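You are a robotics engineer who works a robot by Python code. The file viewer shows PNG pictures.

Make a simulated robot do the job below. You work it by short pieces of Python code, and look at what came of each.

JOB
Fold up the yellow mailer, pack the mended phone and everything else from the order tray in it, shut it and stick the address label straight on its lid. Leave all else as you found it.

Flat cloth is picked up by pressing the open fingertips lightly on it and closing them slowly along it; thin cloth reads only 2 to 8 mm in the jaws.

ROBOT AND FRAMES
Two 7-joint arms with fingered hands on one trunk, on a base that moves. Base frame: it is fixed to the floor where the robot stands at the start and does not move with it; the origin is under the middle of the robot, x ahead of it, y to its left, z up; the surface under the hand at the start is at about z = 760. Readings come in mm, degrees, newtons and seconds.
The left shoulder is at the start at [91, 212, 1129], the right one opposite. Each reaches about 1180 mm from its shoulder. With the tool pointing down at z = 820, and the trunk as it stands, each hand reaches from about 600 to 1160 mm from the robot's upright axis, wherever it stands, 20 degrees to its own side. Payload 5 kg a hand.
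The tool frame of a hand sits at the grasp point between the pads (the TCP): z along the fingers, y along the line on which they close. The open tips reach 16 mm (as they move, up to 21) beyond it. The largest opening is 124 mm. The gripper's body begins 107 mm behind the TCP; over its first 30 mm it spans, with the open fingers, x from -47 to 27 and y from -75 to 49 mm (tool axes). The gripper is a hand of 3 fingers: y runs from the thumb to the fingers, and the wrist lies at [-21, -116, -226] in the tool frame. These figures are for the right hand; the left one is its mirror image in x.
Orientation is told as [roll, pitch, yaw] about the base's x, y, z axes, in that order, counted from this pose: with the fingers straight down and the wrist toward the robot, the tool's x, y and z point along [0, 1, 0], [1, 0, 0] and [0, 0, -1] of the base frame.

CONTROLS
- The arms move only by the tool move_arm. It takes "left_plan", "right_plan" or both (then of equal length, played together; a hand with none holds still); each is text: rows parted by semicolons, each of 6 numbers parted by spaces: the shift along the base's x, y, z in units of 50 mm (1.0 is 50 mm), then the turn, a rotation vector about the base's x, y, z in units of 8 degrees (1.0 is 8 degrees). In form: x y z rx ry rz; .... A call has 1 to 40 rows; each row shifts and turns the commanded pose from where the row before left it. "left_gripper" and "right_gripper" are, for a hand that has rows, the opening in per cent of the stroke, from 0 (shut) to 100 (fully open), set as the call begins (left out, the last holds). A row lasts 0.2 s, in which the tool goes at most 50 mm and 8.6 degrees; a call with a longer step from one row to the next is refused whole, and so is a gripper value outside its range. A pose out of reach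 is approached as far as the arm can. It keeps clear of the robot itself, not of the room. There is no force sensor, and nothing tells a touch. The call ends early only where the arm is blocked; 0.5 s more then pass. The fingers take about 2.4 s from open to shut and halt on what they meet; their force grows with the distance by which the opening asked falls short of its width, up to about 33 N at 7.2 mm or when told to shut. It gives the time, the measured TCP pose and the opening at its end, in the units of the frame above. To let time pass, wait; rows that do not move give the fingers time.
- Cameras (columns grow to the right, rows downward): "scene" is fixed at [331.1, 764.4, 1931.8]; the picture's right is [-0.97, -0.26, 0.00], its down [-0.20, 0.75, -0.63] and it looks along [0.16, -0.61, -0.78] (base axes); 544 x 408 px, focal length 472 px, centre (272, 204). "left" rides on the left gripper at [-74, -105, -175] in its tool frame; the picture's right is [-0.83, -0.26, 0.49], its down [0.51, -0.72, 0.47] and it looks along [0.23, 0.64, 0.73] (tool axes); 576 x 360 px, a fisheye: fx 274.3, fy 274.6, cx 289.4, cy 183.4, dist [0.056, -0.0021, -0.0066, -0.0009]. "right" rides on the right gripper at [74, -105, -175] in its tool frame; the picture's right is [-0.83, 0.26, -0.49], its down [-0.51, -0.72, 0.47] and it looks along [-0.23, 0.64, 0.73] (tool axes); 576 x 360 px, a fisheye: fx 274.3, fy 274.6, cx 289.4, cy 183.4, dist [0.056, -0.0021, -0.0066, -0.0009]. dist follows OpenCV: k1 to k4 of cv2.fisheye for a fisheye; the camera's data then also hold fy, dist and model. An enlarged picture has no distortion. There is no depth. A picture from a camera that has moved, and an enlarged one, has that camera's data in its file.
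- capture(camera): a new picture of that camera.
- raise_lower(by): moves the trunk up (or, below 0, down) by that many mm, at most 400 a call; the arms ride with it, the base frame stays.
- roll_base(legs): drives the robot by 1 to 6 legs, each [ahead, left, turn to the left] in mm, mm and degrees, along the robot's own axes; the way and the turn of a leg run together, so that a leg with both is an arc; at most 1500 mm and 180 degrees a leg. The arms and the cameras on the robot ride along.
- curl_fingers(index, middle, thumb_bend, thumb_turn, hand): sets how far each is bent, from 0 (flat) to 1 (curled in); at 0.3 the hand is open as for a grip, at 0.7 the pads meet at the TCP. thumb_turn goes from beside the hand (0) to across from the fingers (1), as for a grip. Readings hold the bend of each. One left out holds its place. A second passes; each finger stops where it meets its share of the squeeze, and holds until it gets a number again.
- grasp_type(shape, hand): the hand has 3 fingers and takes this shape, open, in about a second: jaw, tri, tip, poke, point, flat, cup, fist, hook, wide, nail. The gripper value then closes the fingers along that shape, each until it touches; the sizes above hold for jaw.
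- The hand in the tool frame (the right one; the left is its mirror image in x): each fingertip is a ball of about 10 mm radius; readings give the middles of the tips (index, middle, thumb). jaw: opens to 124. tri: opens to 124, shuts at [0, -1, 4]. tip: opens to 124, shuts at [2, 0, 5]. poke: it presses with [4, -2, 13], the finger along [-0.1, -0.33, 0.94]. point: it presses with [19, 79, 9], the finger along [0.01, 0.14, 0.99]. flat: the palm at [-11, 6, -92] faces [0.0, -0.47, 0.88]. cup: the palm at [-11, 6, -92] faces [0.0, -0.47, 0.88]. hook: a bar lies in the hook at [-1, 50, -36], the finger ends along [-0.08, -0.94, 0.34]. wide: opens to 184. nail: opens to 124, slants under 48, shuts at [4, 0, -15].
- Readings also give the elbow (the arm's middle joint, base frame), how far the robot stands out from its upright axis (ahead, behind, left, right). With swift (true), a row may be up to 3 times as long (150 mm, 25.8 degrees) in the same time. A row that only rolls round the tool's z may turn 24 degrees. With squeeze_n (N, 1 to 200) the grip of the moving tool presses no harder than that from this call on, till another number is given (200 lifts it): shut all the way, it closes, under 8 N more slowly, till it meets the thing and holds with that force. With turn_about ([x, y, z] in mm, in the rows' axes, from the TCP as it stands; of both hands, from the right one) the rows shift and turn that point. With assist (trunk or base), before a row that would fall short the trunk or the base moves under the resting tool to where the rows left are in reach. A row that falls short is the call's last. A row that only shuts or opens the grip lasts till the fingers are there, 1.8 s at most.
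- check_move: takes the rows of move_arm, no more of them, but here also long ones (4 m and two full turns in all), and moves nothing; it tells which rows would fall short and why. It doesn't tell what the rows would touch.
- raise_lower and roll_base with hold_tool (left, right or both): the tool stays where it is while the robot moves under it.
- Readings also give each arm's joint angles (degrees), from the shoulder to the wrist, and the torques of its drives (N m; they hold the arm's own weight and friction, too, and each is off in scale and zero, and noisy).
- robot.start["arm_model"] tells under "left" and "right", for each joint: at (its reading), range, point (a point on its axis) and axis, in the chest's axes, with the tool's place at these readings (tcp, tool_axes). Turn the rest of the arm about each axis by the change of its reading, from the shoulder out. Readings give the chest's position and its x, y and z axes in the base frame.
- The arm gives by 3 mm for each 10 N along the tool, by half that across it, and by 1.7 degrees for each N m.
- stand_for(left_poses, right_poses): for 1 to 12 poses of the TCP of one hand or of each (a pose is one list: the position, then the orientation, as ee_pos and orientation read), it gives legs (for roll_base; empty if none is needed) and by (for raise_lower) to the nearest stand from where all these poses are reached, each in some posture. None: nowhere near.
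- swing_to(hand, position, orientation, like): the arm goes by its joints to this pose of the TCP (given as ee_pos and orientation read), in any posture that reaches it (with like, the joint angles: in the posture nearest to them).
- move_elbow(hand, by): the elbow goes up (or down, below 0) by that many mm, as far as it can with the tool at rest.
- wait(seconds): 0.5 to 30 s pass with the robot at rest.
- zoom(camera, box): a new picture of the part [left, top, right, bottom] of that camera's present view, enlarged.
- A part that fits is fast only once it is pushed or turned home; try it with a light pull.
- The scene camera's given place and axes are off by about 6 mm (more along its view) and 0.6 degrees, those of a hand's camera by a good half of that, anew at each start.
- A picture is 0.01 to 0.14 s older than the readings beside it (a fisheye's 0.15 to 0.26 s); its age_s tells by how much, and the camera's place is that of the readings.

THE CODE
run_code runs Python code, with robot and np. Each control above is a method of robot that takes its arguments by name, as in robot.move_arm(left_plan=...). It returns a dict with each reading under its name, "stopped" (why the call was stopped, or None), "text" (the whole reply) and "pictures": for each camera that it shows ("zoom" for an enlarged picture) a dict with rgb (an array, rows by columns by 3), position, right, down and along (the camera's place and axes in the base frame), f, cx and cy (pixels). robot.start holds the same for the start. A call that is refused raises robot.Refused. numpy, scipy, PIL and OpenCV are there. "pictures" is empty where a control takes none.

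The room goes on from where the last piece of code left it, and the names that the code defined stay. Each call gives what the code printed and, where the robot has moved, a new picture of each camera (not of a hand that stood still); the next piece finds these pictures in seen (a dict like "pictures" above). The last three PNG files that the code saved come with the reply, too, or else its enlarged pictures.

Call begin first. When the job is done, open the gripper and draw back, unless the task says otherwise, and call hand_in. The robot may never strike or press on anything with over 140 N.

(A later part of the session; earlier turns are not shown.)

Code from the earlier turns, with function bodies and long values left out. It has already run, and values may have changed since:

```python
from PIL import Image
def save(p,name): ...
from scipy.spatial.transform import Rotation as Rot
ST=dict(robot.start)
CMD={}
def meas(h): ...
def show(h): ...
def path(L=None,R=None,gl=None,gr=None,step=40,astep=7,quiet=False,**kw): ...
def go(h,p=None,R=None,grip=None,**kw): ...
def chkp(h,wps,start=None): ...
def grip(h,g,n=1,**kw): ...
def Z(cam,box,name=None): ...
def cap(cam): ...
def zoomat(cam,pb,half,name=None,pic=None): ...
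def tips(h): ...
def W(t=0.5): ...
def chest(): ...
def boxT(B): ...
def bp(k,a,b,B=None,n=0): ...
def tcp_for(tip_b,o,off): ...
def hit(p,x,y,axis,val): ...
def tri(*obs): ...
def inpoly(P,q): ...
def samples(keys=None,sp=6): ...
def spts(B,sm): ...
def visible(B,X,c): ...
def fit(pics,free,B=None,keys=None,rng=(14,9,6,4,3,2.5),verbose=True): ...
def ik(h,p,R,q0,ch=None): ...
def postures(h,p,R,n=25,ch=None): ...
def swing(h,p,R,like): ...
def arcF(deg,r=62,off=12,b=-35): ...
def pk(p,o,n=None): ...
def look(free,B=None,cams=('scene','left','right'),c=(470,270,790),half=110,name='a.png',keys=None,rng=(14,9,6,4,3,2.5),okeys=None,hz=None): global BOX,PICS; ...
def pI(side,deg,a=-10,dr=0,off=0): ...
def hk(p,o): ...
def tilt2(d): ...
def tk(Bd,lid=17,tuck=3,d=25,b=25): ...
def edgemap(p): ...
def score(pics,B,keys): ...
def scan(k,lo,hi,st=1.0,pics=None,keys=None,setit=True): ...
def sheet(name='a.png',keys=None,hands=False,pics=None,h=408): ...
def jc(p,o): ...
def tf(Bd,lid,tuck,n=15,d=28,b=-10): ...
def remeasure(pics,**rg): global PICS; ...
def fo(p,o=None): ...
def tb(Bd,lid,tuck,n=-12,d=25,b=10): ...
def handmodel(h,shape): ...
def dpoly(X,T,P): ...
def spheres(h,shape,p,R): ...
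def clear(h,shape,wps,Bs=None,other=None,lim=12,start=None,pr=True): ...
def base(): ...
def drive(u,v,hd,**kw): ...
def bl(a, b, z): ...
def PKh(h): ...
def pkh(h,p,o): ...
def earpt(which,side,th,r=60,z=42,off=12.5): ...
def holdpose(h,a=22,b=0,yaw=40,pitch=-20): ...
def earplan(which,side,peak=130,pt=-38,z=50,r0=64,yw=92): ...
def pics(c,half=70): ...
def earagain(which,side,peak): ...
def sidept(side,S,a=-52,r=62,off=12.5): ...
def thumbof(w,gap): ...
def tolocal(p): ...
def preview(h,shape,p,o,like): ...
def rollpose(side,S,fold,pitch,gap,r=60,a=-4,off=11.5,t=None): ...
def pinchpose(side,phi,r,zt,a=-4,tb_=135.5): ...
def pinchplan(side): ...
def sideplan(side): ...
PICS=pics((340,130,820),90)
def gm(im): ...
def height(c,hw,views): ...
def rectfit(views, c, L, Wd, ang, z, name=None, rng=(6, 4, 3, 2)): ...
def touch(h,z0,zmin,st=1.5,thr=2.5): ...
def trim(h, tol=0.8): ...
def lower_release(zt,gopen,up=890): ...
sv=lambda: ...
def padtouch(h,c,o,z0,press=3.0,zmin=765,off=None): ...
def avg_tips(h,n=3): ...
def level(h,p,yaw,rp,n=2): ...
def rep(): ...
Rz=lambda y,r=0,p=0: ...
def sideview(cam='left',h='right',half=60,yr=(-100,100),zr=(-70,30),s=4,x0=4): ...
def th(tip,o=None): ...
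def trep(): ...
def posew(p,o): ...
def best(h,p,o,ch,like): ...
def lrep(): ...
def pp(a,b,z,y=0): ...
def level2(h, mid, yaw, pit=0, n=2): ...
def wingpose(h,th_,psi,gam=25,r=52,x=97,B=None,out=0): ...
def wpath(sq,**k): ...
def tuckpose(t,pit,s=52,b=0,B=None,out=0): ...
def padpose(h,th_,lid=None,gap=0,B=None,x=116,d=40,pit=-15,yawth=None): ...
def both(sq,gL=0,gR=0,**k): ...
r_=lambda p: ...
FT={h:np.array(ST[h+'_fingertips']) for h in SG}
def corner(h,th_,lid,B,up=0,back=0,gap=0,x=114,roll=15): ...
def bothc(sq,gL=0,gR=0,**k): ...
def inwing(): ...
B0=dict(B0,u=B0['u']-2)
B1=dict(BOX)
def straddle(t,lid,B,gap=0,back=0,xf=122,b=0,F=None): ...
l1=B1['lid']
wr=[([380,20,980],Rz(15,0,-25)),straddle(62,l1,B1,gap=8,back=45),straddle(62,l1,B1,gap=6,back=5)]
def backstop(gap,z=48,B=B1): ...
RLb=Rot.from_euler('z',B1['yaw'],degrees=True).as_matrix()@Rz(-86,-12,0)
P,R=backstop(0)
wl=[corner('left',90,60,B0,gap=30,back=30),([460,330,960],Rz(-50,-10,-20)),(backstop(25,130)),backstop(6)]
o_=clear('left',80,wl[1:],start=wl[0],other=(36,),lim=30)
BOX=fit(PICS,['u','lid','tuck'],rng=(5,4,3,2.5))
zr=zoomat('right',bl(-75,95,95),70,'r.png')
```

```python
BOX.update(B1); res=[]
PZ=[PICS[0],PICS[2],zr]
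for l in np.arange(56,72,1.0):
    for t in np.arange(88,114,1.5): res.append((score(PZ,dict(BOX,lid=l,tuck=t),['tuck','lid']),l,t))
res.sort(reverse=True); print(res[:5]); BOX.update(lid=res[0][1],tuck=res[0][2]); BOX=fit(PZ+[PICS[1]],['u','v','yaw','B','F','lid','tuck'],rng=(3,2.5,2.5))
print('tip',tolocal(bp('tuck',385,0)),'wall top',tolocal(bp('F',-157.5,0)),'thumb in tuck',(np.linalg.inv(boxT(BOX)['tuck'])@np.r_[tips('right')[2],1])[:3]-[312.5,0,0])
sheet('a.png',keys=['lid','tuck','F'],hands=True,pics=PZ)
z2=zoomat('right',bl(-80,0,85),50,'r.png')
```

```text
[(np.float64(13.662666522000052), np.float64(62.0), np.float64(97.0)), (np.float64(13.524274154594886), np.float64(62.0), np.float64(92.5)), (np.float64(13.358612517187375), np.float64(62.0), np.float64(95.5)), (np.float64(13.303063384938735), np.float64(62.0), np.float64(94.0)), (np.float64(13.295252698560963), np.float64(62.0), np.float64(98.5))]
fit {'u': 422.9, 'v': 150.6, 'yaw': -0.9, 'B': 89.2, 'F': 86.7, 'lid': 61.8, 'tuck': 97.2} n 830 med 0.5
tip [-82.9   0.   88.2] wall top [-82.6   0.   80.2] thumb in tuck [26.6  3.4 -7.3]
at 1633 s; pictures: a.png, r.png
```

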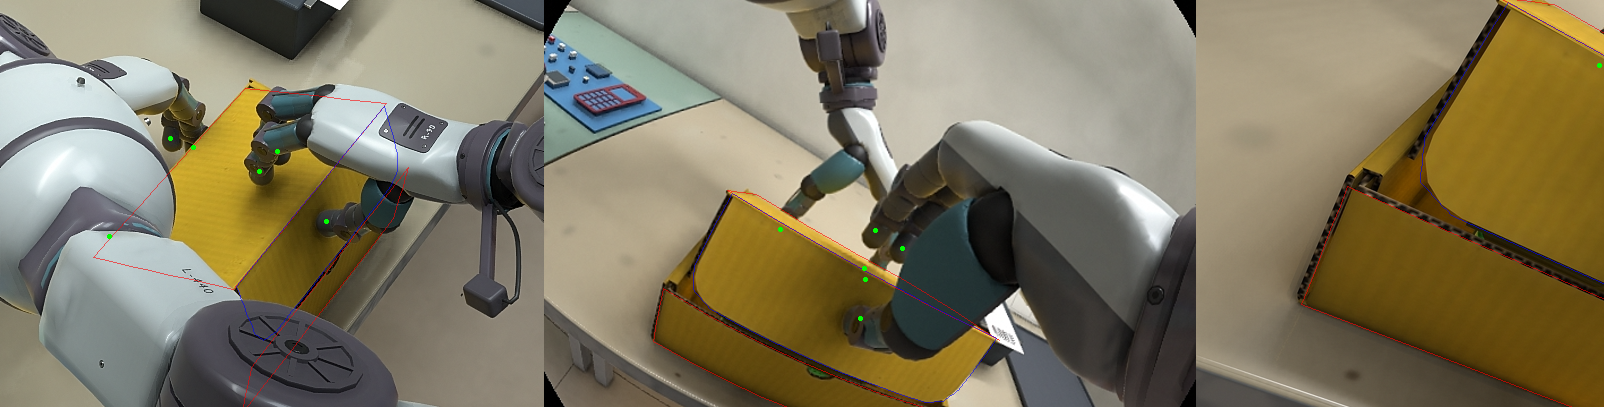

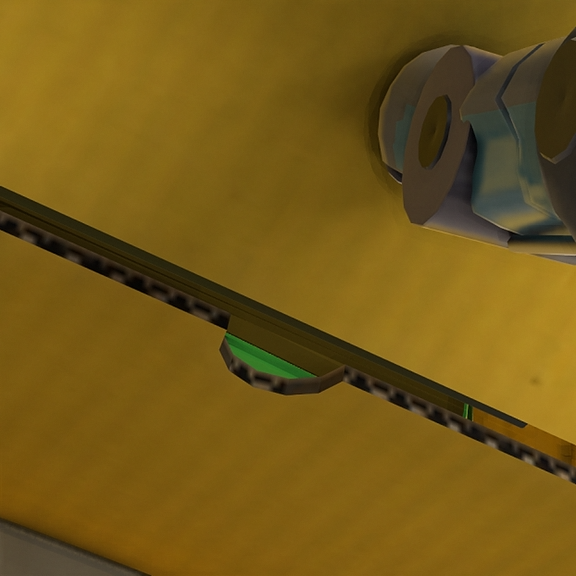

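```python
P,R=CMD['right']; go('right',P+[4.5,0,1.5],R,step=1.5); W()
def tuckfit(l0,t0):
    global BOX
    PICS_=[zoomat('scene',(400,130,860),60),cap('right'),zoomat('right',bl(-75,95,95),70),cap('left')]; res=[]
    for l in np.arange(l0-5,l0+5.1,1.0):
        for t in np.arange(t0-12,t0+12.1,1.5): res.append((score(PICS_[:3],dict(BOX,lid=l,tuck=t),['tuck','lid']),l,t))
    res.sort(reverse=True); print([np.round(r,1).tolist() for r in res[:4]]); BOX.update(lid=res[0][1],tuck=res[0][2]); BOX=fit(PICS_,['u','v','yaw','B','F','lid','tuck'],rng=(3,2.5,2.5))
    print('tip',tolocal(bp('tuck',385,0)),'wall top',tolocal(bp('F',-157.5,0)),'thumb in tuck',(np.linalg.inv(boxT(BOX)['tuck'])@np.r_[tips('right')[2],1])[:3]-[312.5,0,0],'fingers on lid',(np.linalg.inv(boxT(BOX)['lid'])@np.r_[tips('right')[0],1])[:3]-[158,0,0])
    sheet('a.png',keys=['lid','tuck','F'],hands=True,pics=PICS_[:3]); return PICS_
PZ=tuckfit(62,105); save(PZ[0],'s1.png'); save(PZ[2],'r.png')
```

```text
right uvz [383.  154.6 912.5] ori [ -0.4 -26.3  -0.9] err [-0.5  1.1  0.9] gap 44.5 q [ 140.   31. -117.  129.   26.  -84.  113.] elb [ 176. -272. 1237.]
[[12.9, 60.0, 102.0], [12.6, 60.0, 103.5], [12.3, 60.0, 93.0], [12.2, 60.0, 100.5]]
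fit {'u': 423.5, 'v': 151.2, 'yaw': -1.0, 'B': 89.0, 'F': 86.7, 'lid': 60.6, 'tuck': 101.6} n 826 med 0.53
tip [-77.2   0.   90.3] wall top [-82.6   0.   80.2] thumb in tuck [27.4  3.2 -5.1] fingers on lid [118.3  11.9 -26.4]
at 1635 s; pictures: scene, right, left, a.png, s1.png, r.png
```

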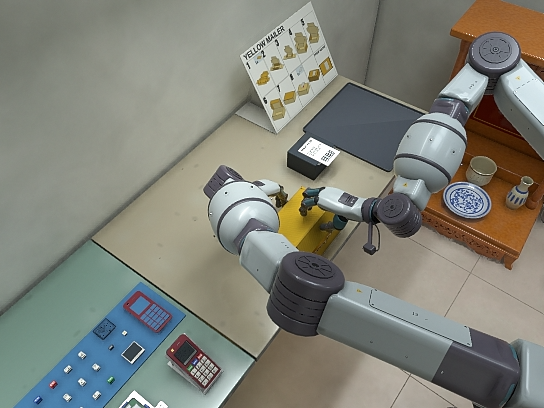

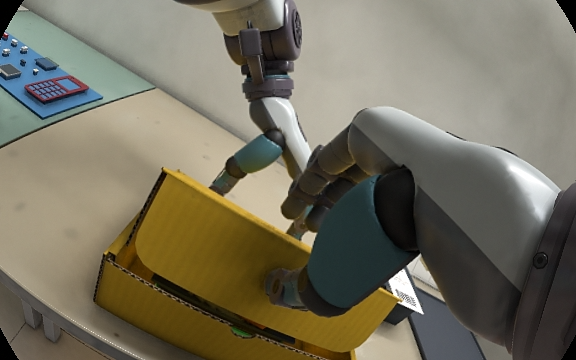

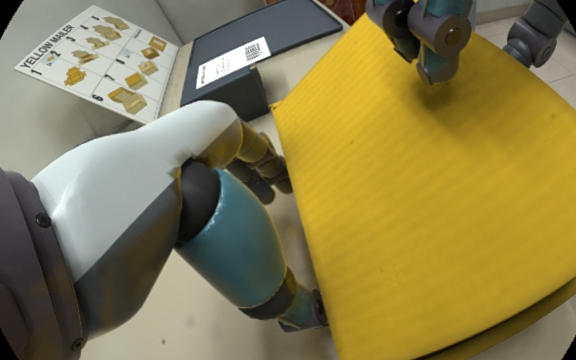

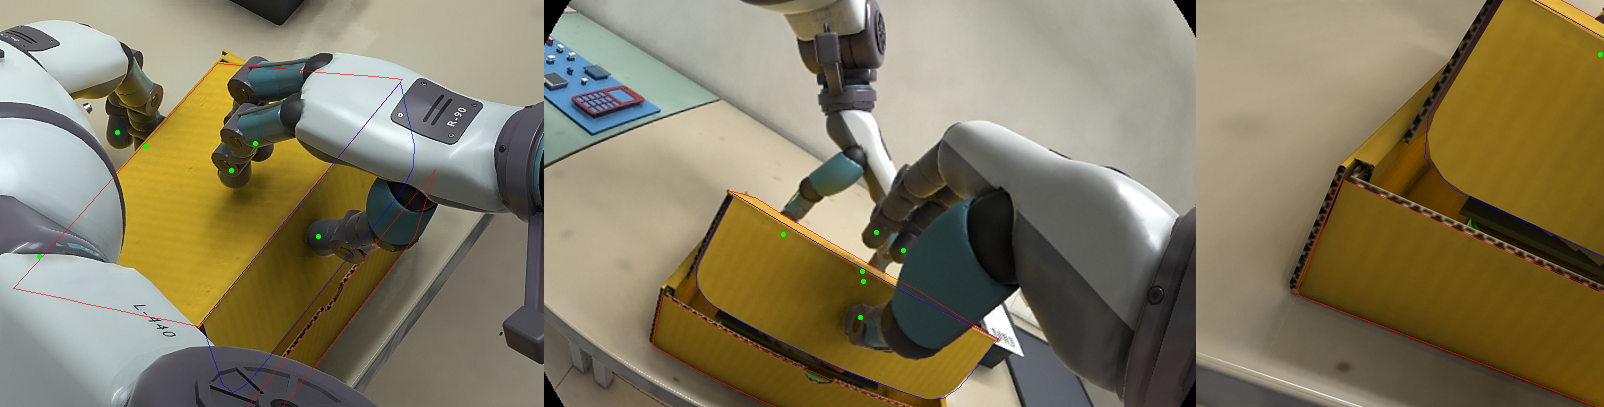

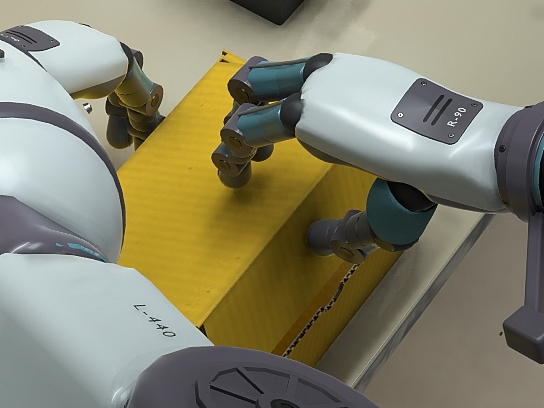

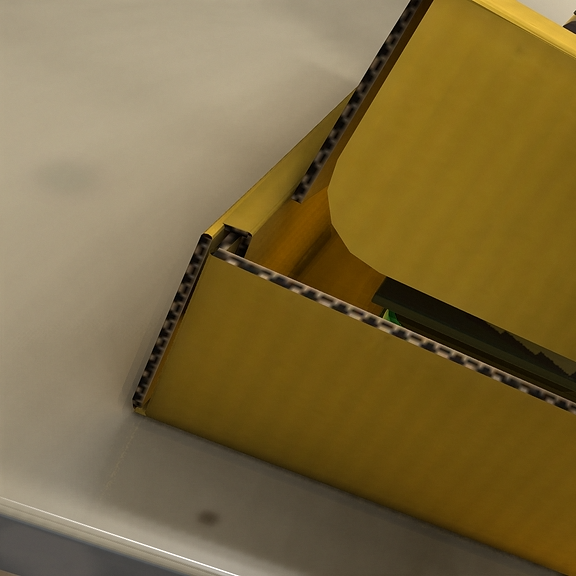

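```python
def about_hinge(h,degs,shift=(0,0,0)):
    P,R=CMD[h]; P=P+np.array(shift,float); H=bp('B',158,0); ax=Rot.from_euler('z',BOX['yaw'],degrees=True).apply([0,-1,0]); out=[]
    for d in degs:
        Q=Rot.from_rotvec(ax*np.radians(d)).as_matrix(); out.append((H+Q@(P-H),Q@R,2))
    return out
wps=about_hinge('right',[0,3,6,9,11.5],shift=(1.5,0,0)); print([tolocal(w[0]+w[1]@FT['right'][2]) for w in wps])
path(R=wps,step=6,astep=4); W()
PZ=tuckfit(70,101); save(PZ[0],'s1.png'); save(PZ[2],'r.png')
```

```text
[array([-66.3,   1.3, 133.4]), array([-68.8,   1.3, 125.7]), array([-71. ,   1.3, 117.9]), array([-72.7,   1.3, 110. ]), array([-73.8,   1.3, 103.3])]
right uvz [373.6 155.  888.2] ori [  0.2 -38.1  -1.3] err [0.4 1.3 1.6] gap 43.3 q [ 134.   28. -123.  130.    8.  -95.  120.] elb [ 190. -250. 1200.]
[[12.0, 72.0, 105.5], [12.0, 72.0, 102.5], [11.9, 71.0, 101.0], [11.8, 72.0, 111.5]]
fit {'u': 423.5, 'v': 151.9, 'yaw': -0.5, 'B': 88.4, 'F': 87.6, 'lid': 72.5, 'tuck': 103.3} n 879 med 0.68
tip [-73.1   0.   59.3] wall top [-81.3   0.   80.2] thumb in tuck [26.9  1.9 -6.8] fingers on lid [117.2  10.4 -27.3]
at 1638 s; pictures: scene, right, a.png, s1.png, r.png
```

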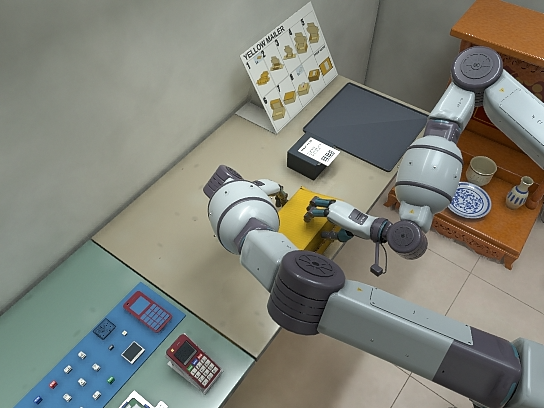

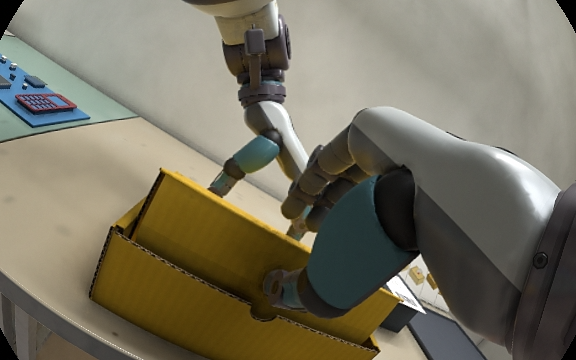

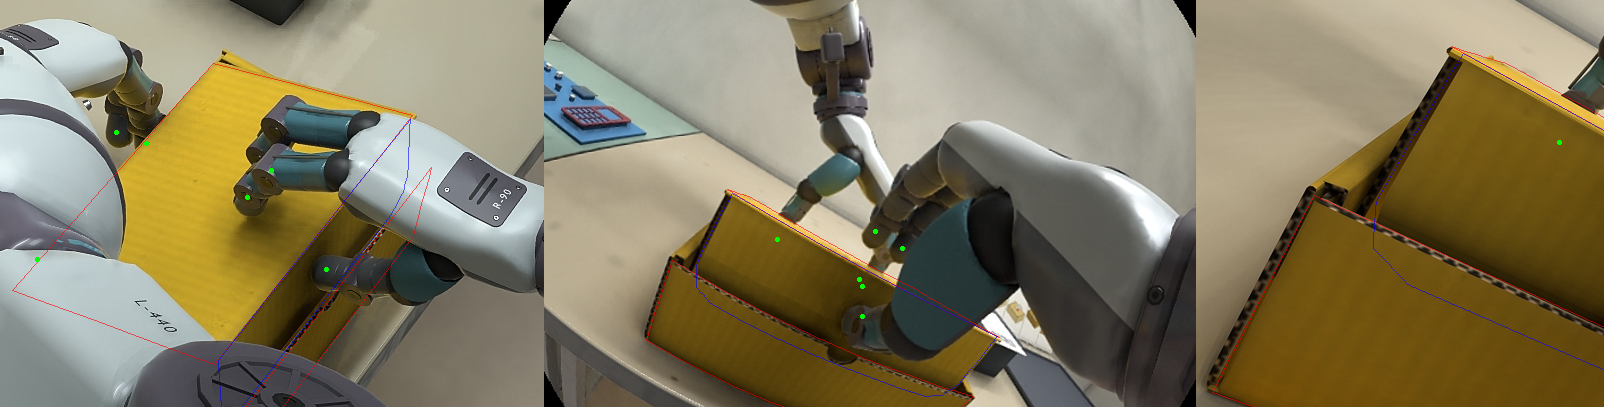

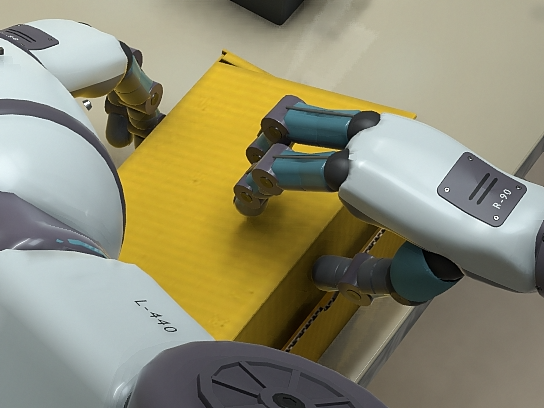

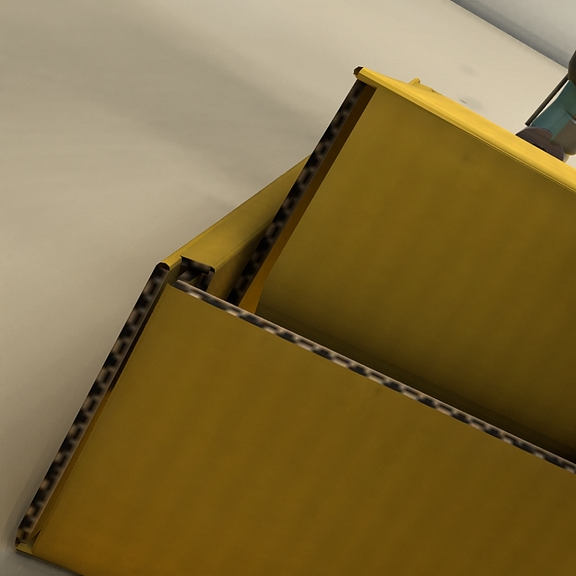

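```python
def pivot(h,off,pitches):
    P,R=CMD[h]; c_=P+R@off; return [(c_-Rz(BOX['yaw'],0,p)@off,Rz(BOX['yaw'],0,p),2) for p in pitches]
fo=(FT['right'][0]+FT['right'][1])/2; fo[0]=0
path(R=pivot('right',FT['right'][2],[-32,-27,-23]),step=5,astep=4,quiet=True); W()
print('fingers on lid',(np.linalg.inv(boxT(BOX)['lid'])@np.r_[tips('right')[0],1])[:3]-[158,0,0])
path(R=pivot('right',fo,[-15,-5,5,12]),step=6,astep=5,quiet=True); W()
print('fingers on lid',(np.linalg.inv(boxT(BOX)['lid'])@np.r_[tips('right')[0],1])[:3]-[158,0,0],[tolocal(t) for t in tips('right')])
PZ=tuckfit(72,98); save(PZ[0],'s1.png')
```

```text
fingers on lid [104.6  12.2 -14.8]
fingers on lid [101.2  10.8 -16.2] [array([-10.1,  10.8, 129.2]), array([-10.5, -13.9, 128.6]), array([-73.7,   1.6, 143.3])]
[[12.6, 72.0, 95.0], [12.6, 72.0, 96.5], [12.4, 72.0, 102.5], [12.0, 72.0, 99.5]]
fit {'u': 422.2, 'v': 153.4, 'yaw': -1.3, 'B': 88.4, 'F': 89.5, 'lid': 71.3, 'tuck': 95.6} n 969 med 0.29
tip [-83.1   0.   64.2] wall top [-78.7  -0.   80.3] thumb in tuck [-6.7 -0.9 -9.7] fingers on lid [100.3   9.2 -14.6]
at 1642 s; pictures: scene, right, a.png, s1.png
```

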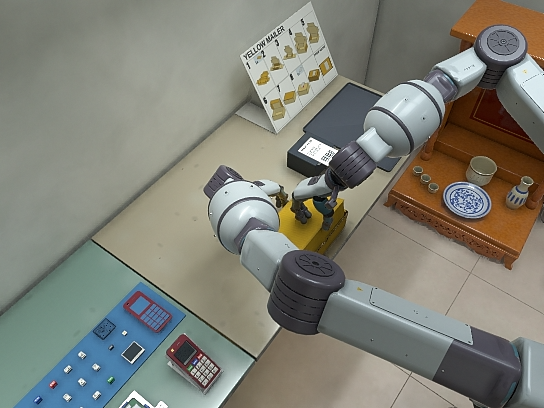

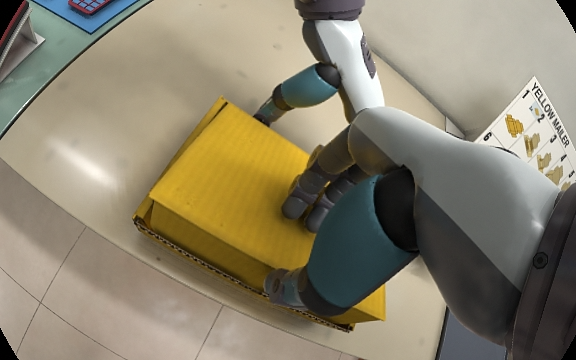

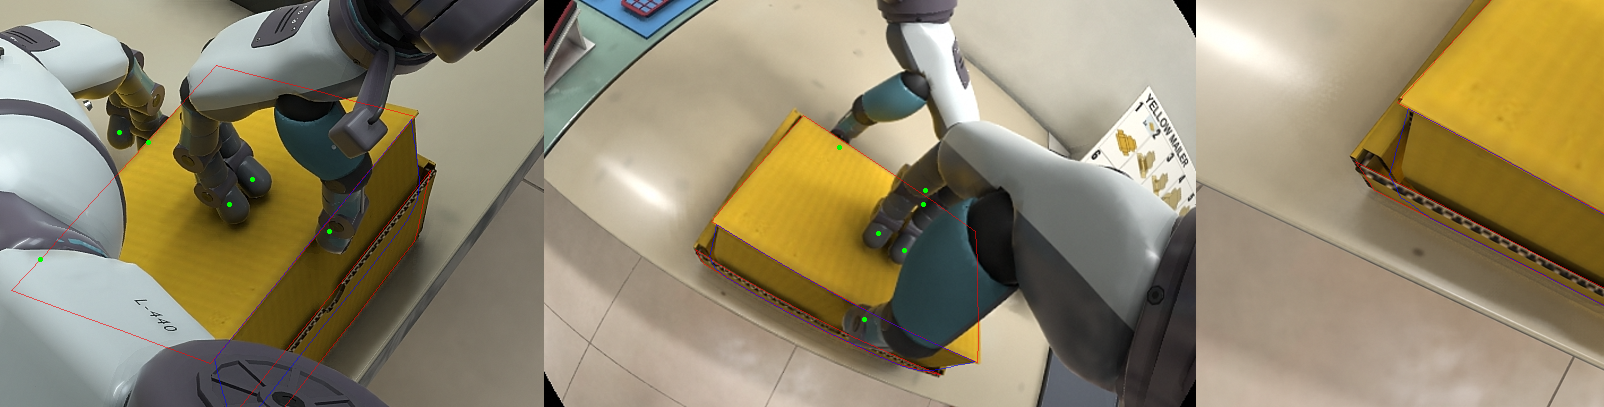

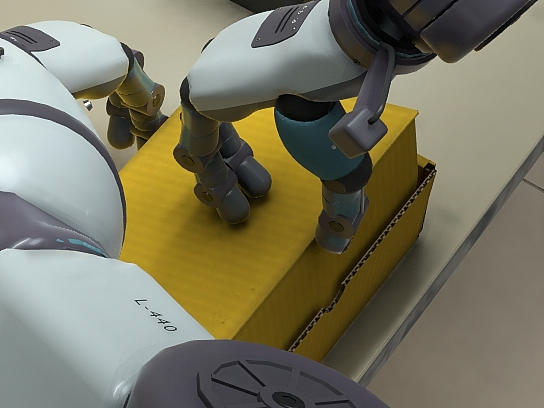

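```python
path(L=[backstop(15)],step=5,quiet=True)
Rp=Rz(BOX['yaw'],0,9)
def fpose(a,z,b=0,R=None): R=Rp if R is None else R; return (bl(a,b,z)-R@fo,R)
for a,z in ((-14,118),(-18,106),(-20,99),(-21,95)):
    path(R=[fpose(a,z,-2)],step=4,quiet=True); W(); print(a,z,tolocal(tips('right')[:2].mean(0)),meas('right')[0]-CMD['right'][0])
S1=zoomat('scene',(410,140,840),60,'s1.png'); zr=zoomat('right',bl(-60,90,80),70,'r.png')
```

```text
-14 118 [-10.1  -5.2 119.4] [3.7 0.4 1.4]
-18 106 [-14.6  -3.5 105.9] [ 3.5  1.5 -0. ]
-20 99 [-16.7  -4.2  99. ] [4.  1.1 0.1]
-21 95 [-18.4  -4.6  96.1] [3.2 1.  1.4]
at 1650 s; pictures: scene, right, left, s1.png, r.png
```

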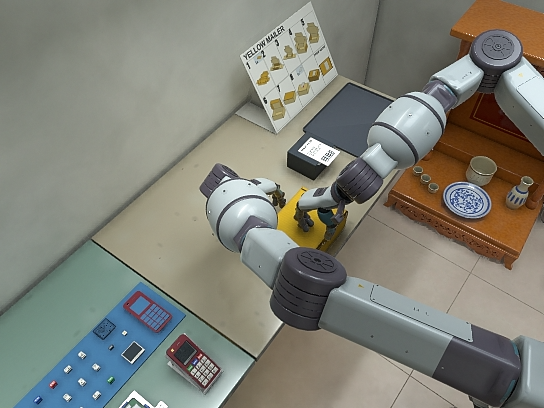

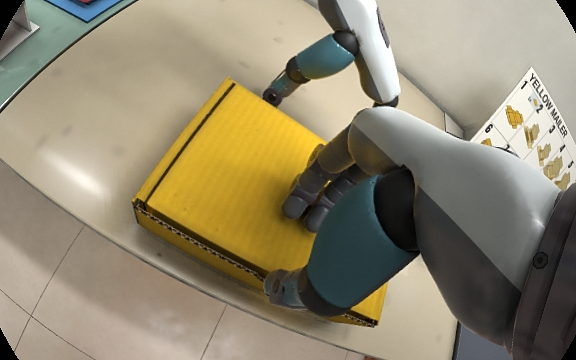

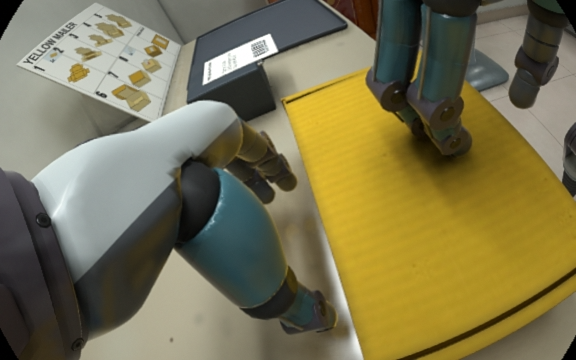

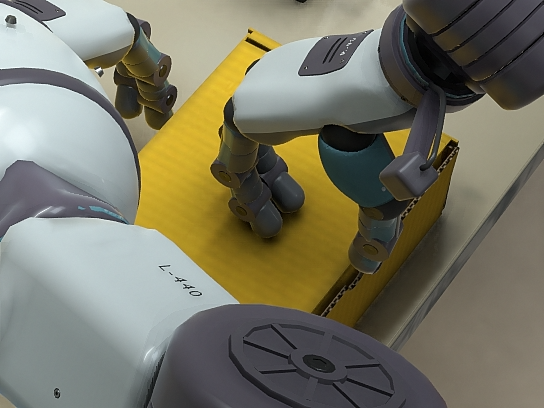

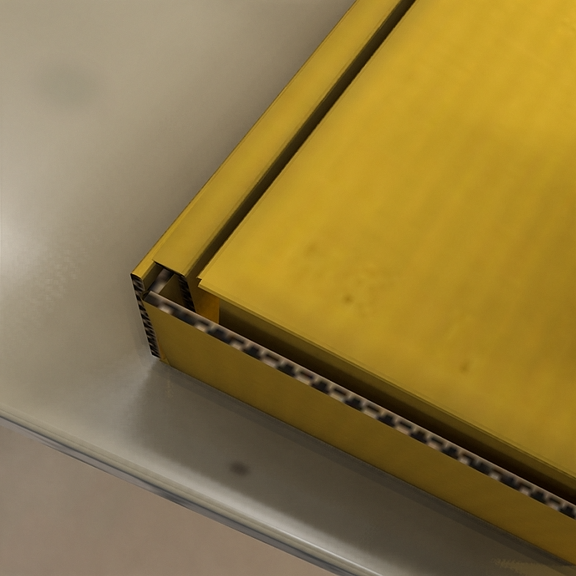

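```python
for a,z in ((-21,92.5),(-21,90),(-21,88)):
    path(R=[fpose(a,z,-2)],step=2,quiet=True); W(); print(a,z,tolocal(tips('right')[:2].mean(0)),meas('right')[0]-CMD['right'][0])
z0=zoomat('right',bl(-60,90,80),70)
path(R=[fpose(-21,100,-2)],step=3,quiet=True); path(R=[fpose(-21,125,-2)],step=8,quiet=True); W(2)
z1=zoomat('right',bl(-60,90,80),70); Image.fromarray(np.hstack([z0['rgb'],z1['rgb']])).save('r.png')
S1=zoomat('scene',(410,140,840),60,'s1.png')
```

```text
-21 92.5 [-17.6  -5.2  92.8] [4.2 1.1 0.5]
-21 90 [-17.9  -4.4  90. ] [3.8 1.3 0.5]
-21 88 [-18.5  -4.3  88.7] [3.2 1.5 1.1]
at 1658 s; pictures: scene, right, r.png, s1.png
```

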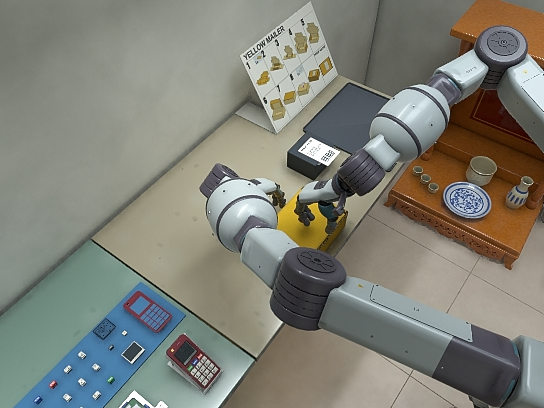

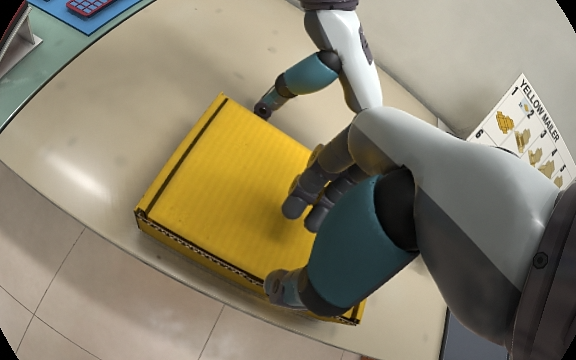

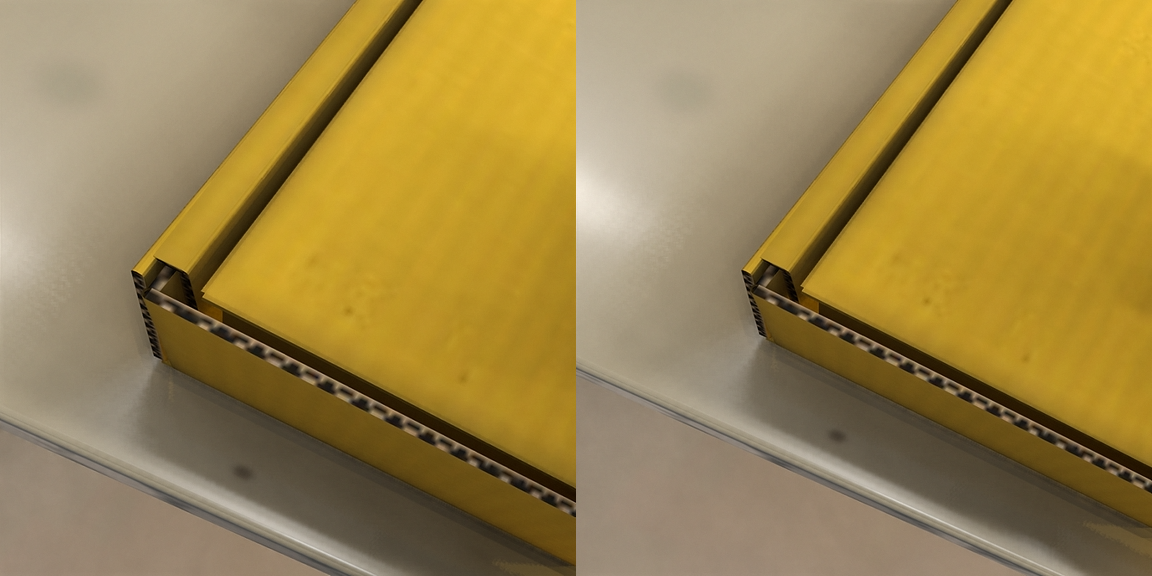

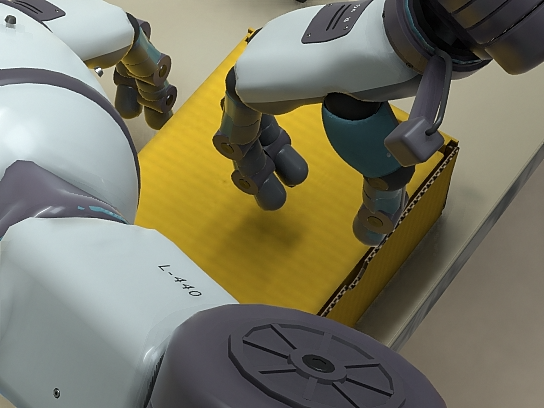

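```python
wl=[backstop(25,150),([470,380,980],Rz(-70,-10,-10))]
wr=[fpose(-21,170,-2),([400,-100,960],Rz(0,0,-10))]
print(chkp('left',wl),chkp('right',wr))
path(L=wl,R=wr,step=25); W()
BOX.update(lid=93,tuck=90,wL=88,wR=88)
look(['u','v','yaw','B','F','lid'],c=(420,152,820),half=70,name=None,rng=(5,4,3,2.5),keys=['lid','F','B','SL','SR','tL','tR','floor']); sheet('a.png',keys=['lid','F','B','SL','SR'])
print(tolocal(bp('lid',312.5,0)),tolocal(bp('lid',158,0)))
S3=zoomat('scene',(540,-133,835),30,'s1.png'); pr=cap('right'); zr=zoomat('right',(530,-133,835),80,'r.png',pic=pr)
```

```text
every row is in reach every row is in reach
left uvz [472.1 383.1 980.1] ori [-10. -10. -70.] err [2.1 3.1 0.1] gap 101.1 q [ 148.   49. -123.   83.  -26.   56.  120.] elb [  74.  716. 1253.]
right uvz [403.1 -98.3 960.5] ori [-0.1 -9.9 -0. ] err [3.1 1.7 0.5] gap 44.7 q [ 148.   64. -114.  124.   53.  -61.   72.] elb [ -18. -468. 1216.]
fit {'u': 422.1, 'v': 152.4, 'yaw': -1.4, 'B': 88.7, 'F': 89.4, 'lid': 92.2} n 1265 med 0.64
[-74.7   0.   78.2] [79.8 -0.  80.8]
at 1662 s; pictures: scene, right, left, a.png, s1.png, r.png
```

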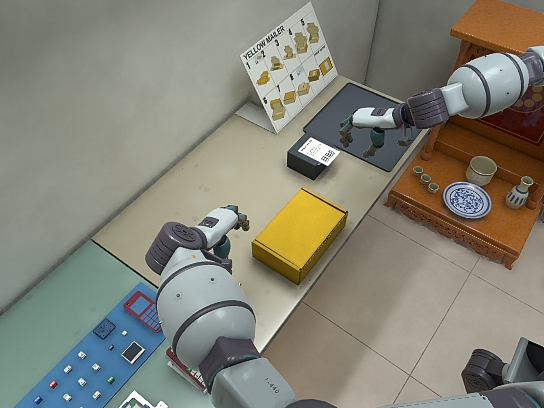

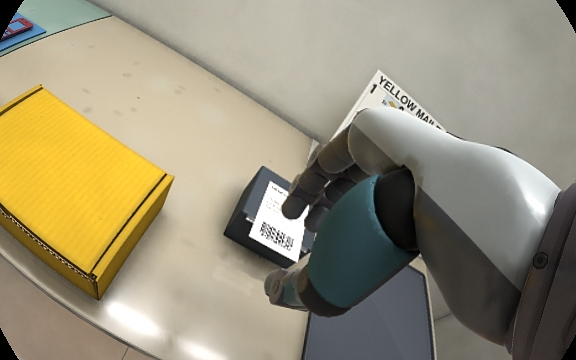

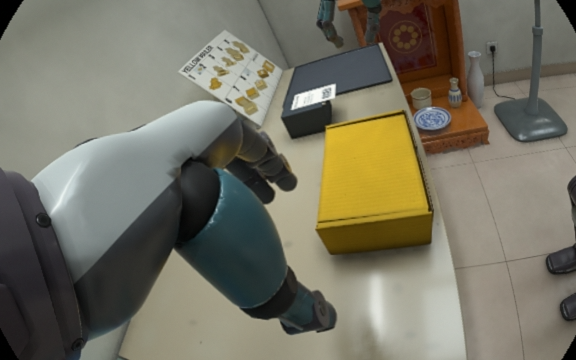

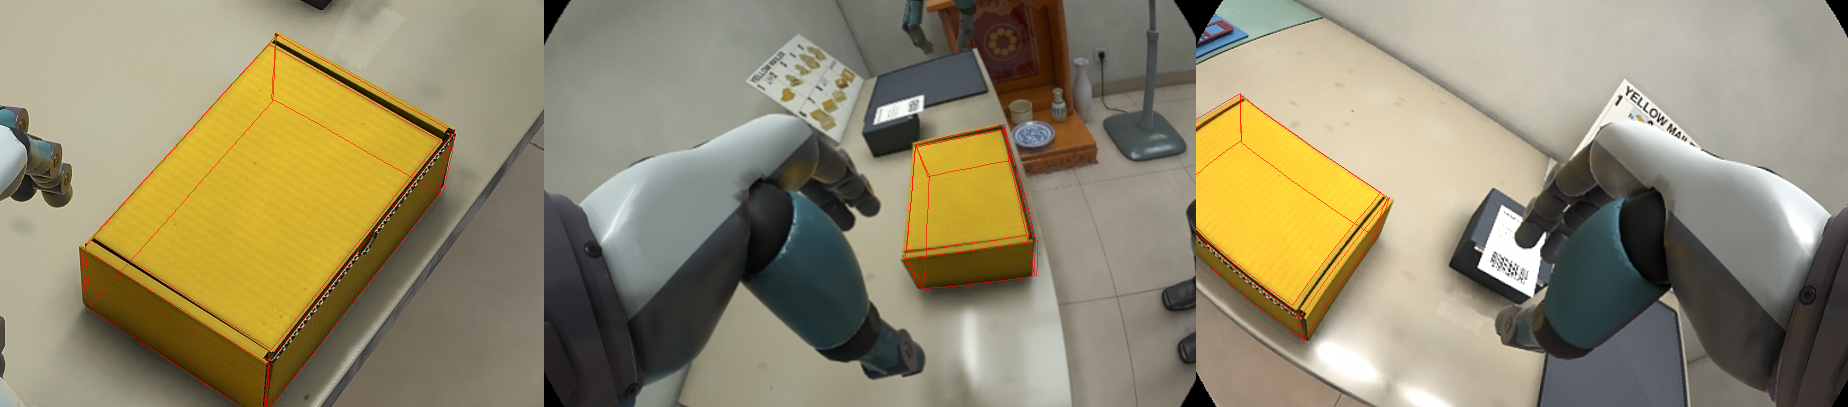

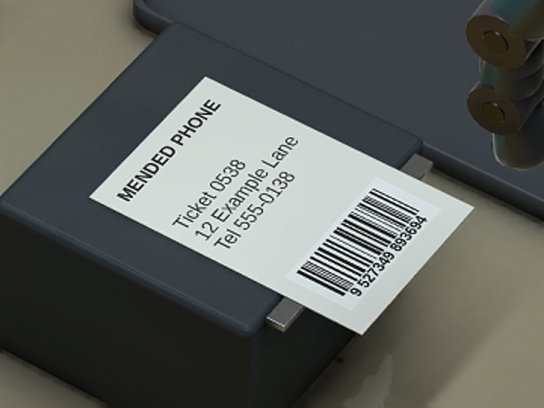

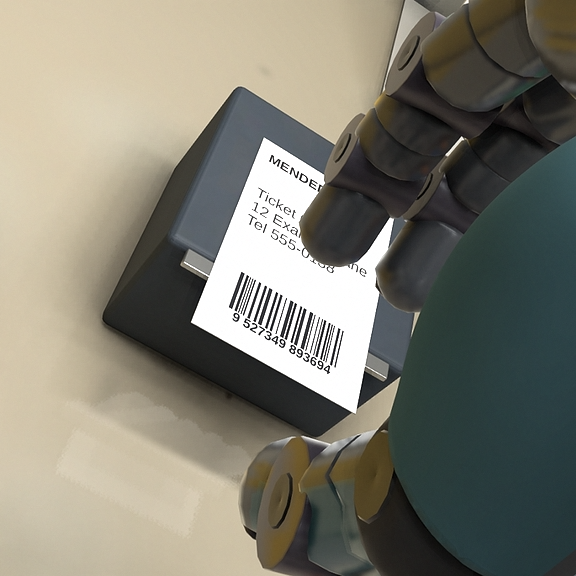

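```python
BL=tri((S3,90,197),(zr,263,138)); FL=tri((S3,362,335),(zr,191,322)); FR=tri((S3,474,205),(zr,356,412)); print(BL,FL,FR); zl_=np.mean([BL[0][2],FL[0][2],FR[0][2]]); print(hit(S3,205,76,2,zl_))
print('bar',tri((S3,283,325),(zr,180,263)),tri((S3,266,317),(zr,187,251)))
xl,im=rectfit([S3],(537,-133),113,76,0,zl_,rng=(4,3,2)); print(xl)
def Rtop(yaw,tilt):  # fingers forward, thumb on top; tilt>0: tips point down
    z=np.array([np.cos(np.radians(tilt)),0,-np.sin(np.radians(tilt))]); y=np.array([-np.sin(np.radians(tilt)),0,-np.cos(np.radians(tilt))])
    return Rot.from_euler('z',yaw,degrees=True).as_matrix()@np.stack([np.cross(y,z),y,z],1)
q0=np.array(ST['right_joint angles'])
for p,R in (([400,-133,900],Rtop(0,10)),([488,-133,835],Rtop(0,0)),([375,152,865],Rtop(-1.4,14))):
    print(p,best('right',p,R,chest(),[110,60,-80,120,0,-50,-80]))
    for m,q,e in postures('right',p,R,n=12)[:3]: print('   ',round(m),q.round(),e.round())
Z('scene',[285,55,335,100],'card.png')
```

```text
(array([597.6, -99.5, 833.1]), array([0.3, 0.3])) (array([483.3, -97.8, 833.2]), array([0.1, 0.1])) (array([ 482.7, -174.4,  833.9]), array([0.2, 0.2]))
[ 597.1 -175.9  833.4]
bar (array([507.9, -85.9, 832.2]), array([1.1, 1.1])) (array([515.4, -86.7, 831.5]), array([0.8, 0.8]))
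[ 540.1 -136.7  114.6   76.4   -0.8]
[400, -133, 900] (array([ 112.,   69.,  -89.,  131.,   40.,  -68., -108.]), np.float64(0.0), array([ -39., -484., 1093.]))
    13 [-20. 123.  35. 131.  38. -52. -85.] [  -0. -441. 1273.]
    13 [  69.   59.  -37.  131.   36.  -82. -127.] [ -63. -447.  929.]
    13 [  83.   65.  -55.  131.   39.  -76. -118.] [ -54. -472. 1000.]
[488, -133, 835] (array([ 107.,   62.,  -94.,  118.,   20.,  -57., -100.]), np.float64(0.0), array([   4., -456., 1056.]))
    26 [  55.   41.  -24.  118.   18.  -71. -142.] [ -76. -353.  799.]
    26 [  62.   49.  -36.  118.   19.  -67. -132.] [ -61. -399.  856.]
    26 [  95.   62.  -80.  118.   21.  -59. -106.] [ -10. -455. 1016.]
[375, 152, 865] (array([111.,  31., -90., 124.,  38., -93., -86.]), np.float64(0.0), array([ 178., -265., 1037.]))
    20 [ 136.   26. -116.  124. -133.   77.  111.] [ 198. -227. 1210.]
    20 [ 118.   31.  -98.  124. -139.   89.   99.] [ 187. -262. 1086.]
    18 [104.  31. -83. 124.  34. -97. -92.] [ 165. -263.  989.]
at 1662 s; pictures: card.png
```

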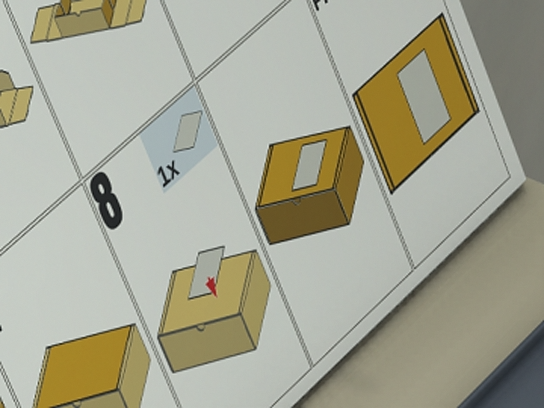

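```python
LB={'c':xl[:2],'ang':-0.6,'z':834.3}
path(R=[([400,-150,990],Rz(0,0,-35))],gr=25,step=25,quiet=True)
q1=preview('right',25,[400,-150,990],Rtop(0,0),[120,69,-95,131,40,-68,-108])
P,R=CMD['right']; wdir=R@np.array([21,116,226.]); wdir/=np.linalg.norm(wdir); print(wdir,np.array(ST['right_joint angles']).round())
for sg in (1,-1):
    wps=[(P,Rot.from_rotvec(wdir*np.radians(sg*a)).as_matrix()@R) for a in (45,90,135,170)]+[(P,Rtop(0,0))]
    print(sg,chkp('right',wps)); q=np.array(ST['right_joint angles'])
    for w in wps: q,e=ik('right',w[0],w[1],q); print('  ',q.round(),round(e,1))
    clear('right',25,wps,other=(80,),lim=60)
```

```text
q1 [ 123.   74.  -92.  135.   37.  -66. -106.] err 0.0 tcp range [ 390.7 -194.6  970.2] [ 405.2 -149.9  991.3]
clear right {}
[ 0.9  0.1 -0.5] [ 144.   77. -115.  133.   17.  -55.   86.]
1 every row is in reach
   [ 140.   78. -111.  133.   23.  -61.  125.] 0.0
   [114.  78. -82. 133.  33. -66. 160.] 0.0
   [ 56.  52.  -9. 133.  37. -85. 172.] 0.0
   [  57.   14.   11.  133.   26. -105.  172.] 0.0
   [  59.    1.   12.  135.    6. -107.  172.] 0.0
clear right {}
-1 every row is in reach
   [ 152.   77. -123.  133.   16.  -46.   44.] 0.0
   [ 164.   74. -137.  133.   21.  -38.   -0.] 0.0
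   [ 170.   72. -145.  133.   32.  -37.  -51.] 0.0
   [ 170.   72. -145.  133.   39.  -42.  -91.] 0.0
   [ 169.   64. -145.  135.   35.  -55.  -88.] 0.0
clear right {}
at 1664 s; pictures: scene, right
```

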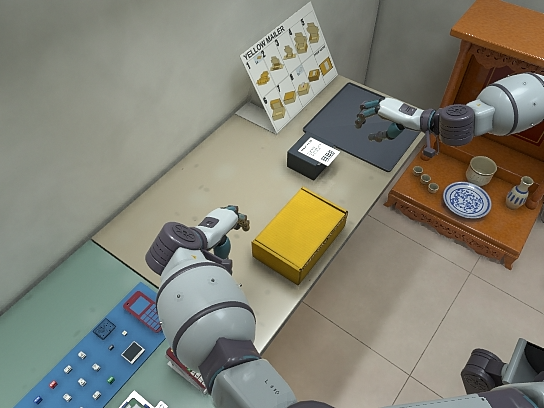

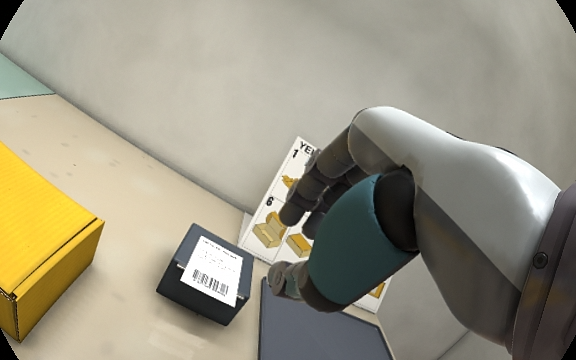

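```python
swing('right',[400,-150,990],Rtop(0,0),q1)
RT=Rtop(-0.6,2)
wps=[([420,-136,880],RT),([445,-136.2,834.5],RT)]
print(chkp('right',wps+[([490.5,-136.2,834.5],RT)])); clear('right',20,wps+[([490.5,-136.2,834.5],RT)],other=(80,),lim=25)
path(R=wps,gr=18,step=20,quiet=True); trim('right'); show('right'); print(tips('right'))
S3=zoomat('scene',(490,-133,835),35,'s1.png'); pr=cap('right')
```

```text
code222:1: UserWarning: Gimbal lock detected. Setting third angle to zero since it is not possible to uniquely determine all angles.
  swing('right',[400,-150,990],Rtop(0,0),q1)
right uvz [ 399.7 -150.8  989.5] ori [-173.    89.8    7. ] err [-0.3 -0.8 -0.5] gap 31.7 q [ 121.   74.  -90.  135.   38.  -67. -107.] elb [ -67. -498. 1117.]
every row is in reach
clear right {'table': (15.5, 'm1', 2), 'label': (6.7, 'ttip', 2), 'printer': (1.3, 'mtip', 2)}
right uvz [ 446.8 -135.1  834.1] ori [ -4.3  88.  175.1] err [ 1.8  1.1 -0.4] gap 24.2 q [109.  66. -96. 124.  22. -60. -99.] elb [ -13. -472. 1063.]
[[ 450.7 -144.   813.3]
 [ 451.1 -118.7  812.9]
 [ 450.8 -135.6  855.7]]
at 1674 s; pictures: scene, right, s1.png
```

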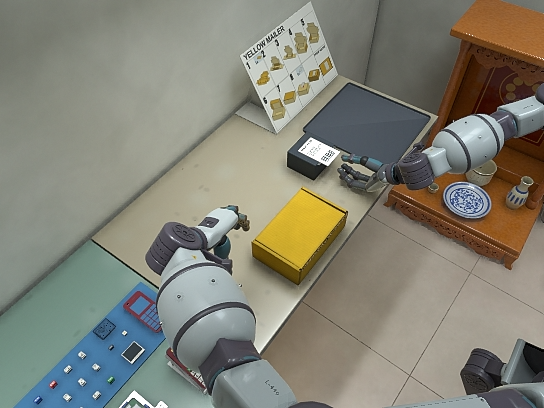

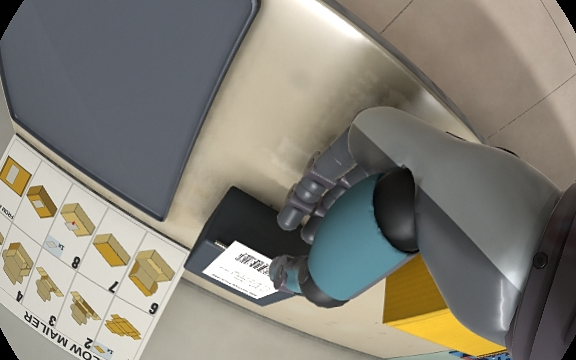

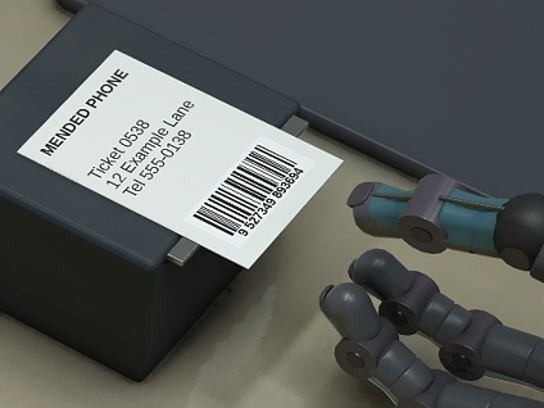

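```python
go('right',[478,-136.5,834.5],RT,step=8,quiet=True); trim('right'); go('right',[489.5,-136.5,834.5],RT,step=4); W(); print(tips('right'))
z0=zoomat('scene',(520,-133,835),35)
grip('right',0,3,squeeze_n=15); W(1); show('right'); print(tips('right'))
z1=zoomat('scene',(520,-133,835),35); Image.fromarray(np.hstack([z0['rgb'],z1['rgb']])).save('s1.png')
```

```text
right uvz [ 489.6 -136.   834.1] ori [ -3.9  88.  175.6] err [ 0.1  0.5 -0.4] gap 24.2 q [ 110.   62.  -94.  118.   25.  -58. -101.] elb [  11. -458. 1056.]
[[ 493.3 -145.   813.2]
 [ 493.7 -119.7  812.8]
 [ 493.5 -136.6  855.6]]
right uvz [ 489.4 -136.1  834. ] ori [ -4.3  87.8 175.2] err [-0.1  0.4 -0.5] gap 0.0 q [ 110.   62.  -94.  118.   25.  -58. -101.] elb [   9. -459. 1057.]
[[ 493.6 -144.9  828.9]
 [ 494.4 -119.9  828.5]
 [ 492.9 -136.2  845.5]]
at 1682 s; pictures: scene, right, s1.png
```

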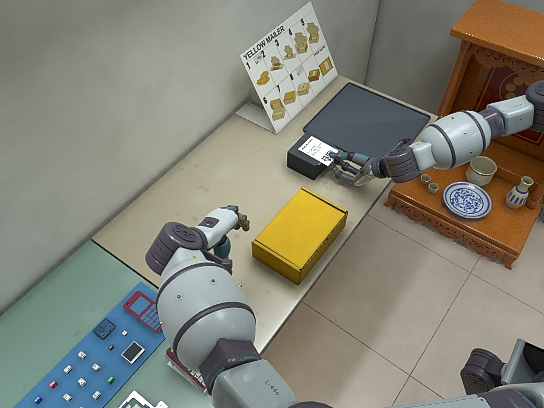

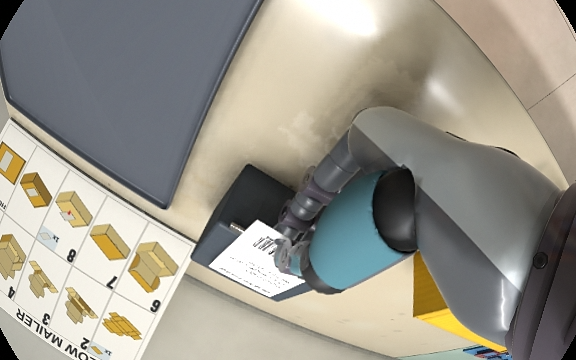

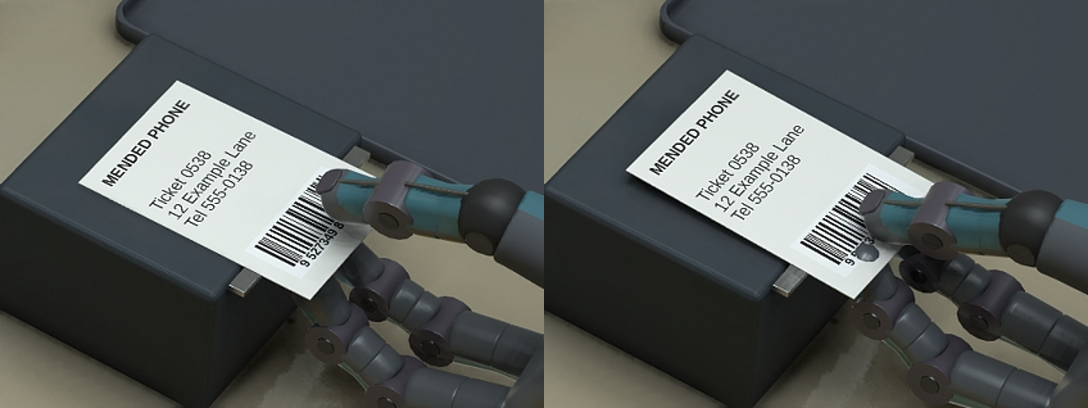

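```python
go('right',[489.5,-136.5,850],RT,step=4)
W()
show('right'); print(tips('right'))
p1=zoomat('scene',(520,-136,840),60,'a.png')
p2=cap('right'); Image.fromarray(p2['rgb']).save('b.png')
```

```text
right uvz [ 489.3 -135.7  850. ] ori [ -4.6  87.9 174.9] err [-0.2  0.8  0. ] gap 0.0 q [ 112.   63.  -95.  119.   27.  -58. -102.] elb [   8. -462. 1066.]
right uvz [ 489.4 -135.6  849.9] ori [ -4.4  87.9 175.1] err [-0.1  0.9 -0.1] gap 0.0 q [ 112.   63.  -95.  119.   27.  -58. -102.] elb [   6. -461. 1066.]
[[ 493.7 -144.4  844.8]
 [ 494.5 -119.4  844.4]
 [ 492.9 -135.6  861.4]]
at 1683 s; pictures: scene, right, a.png, b.png
```

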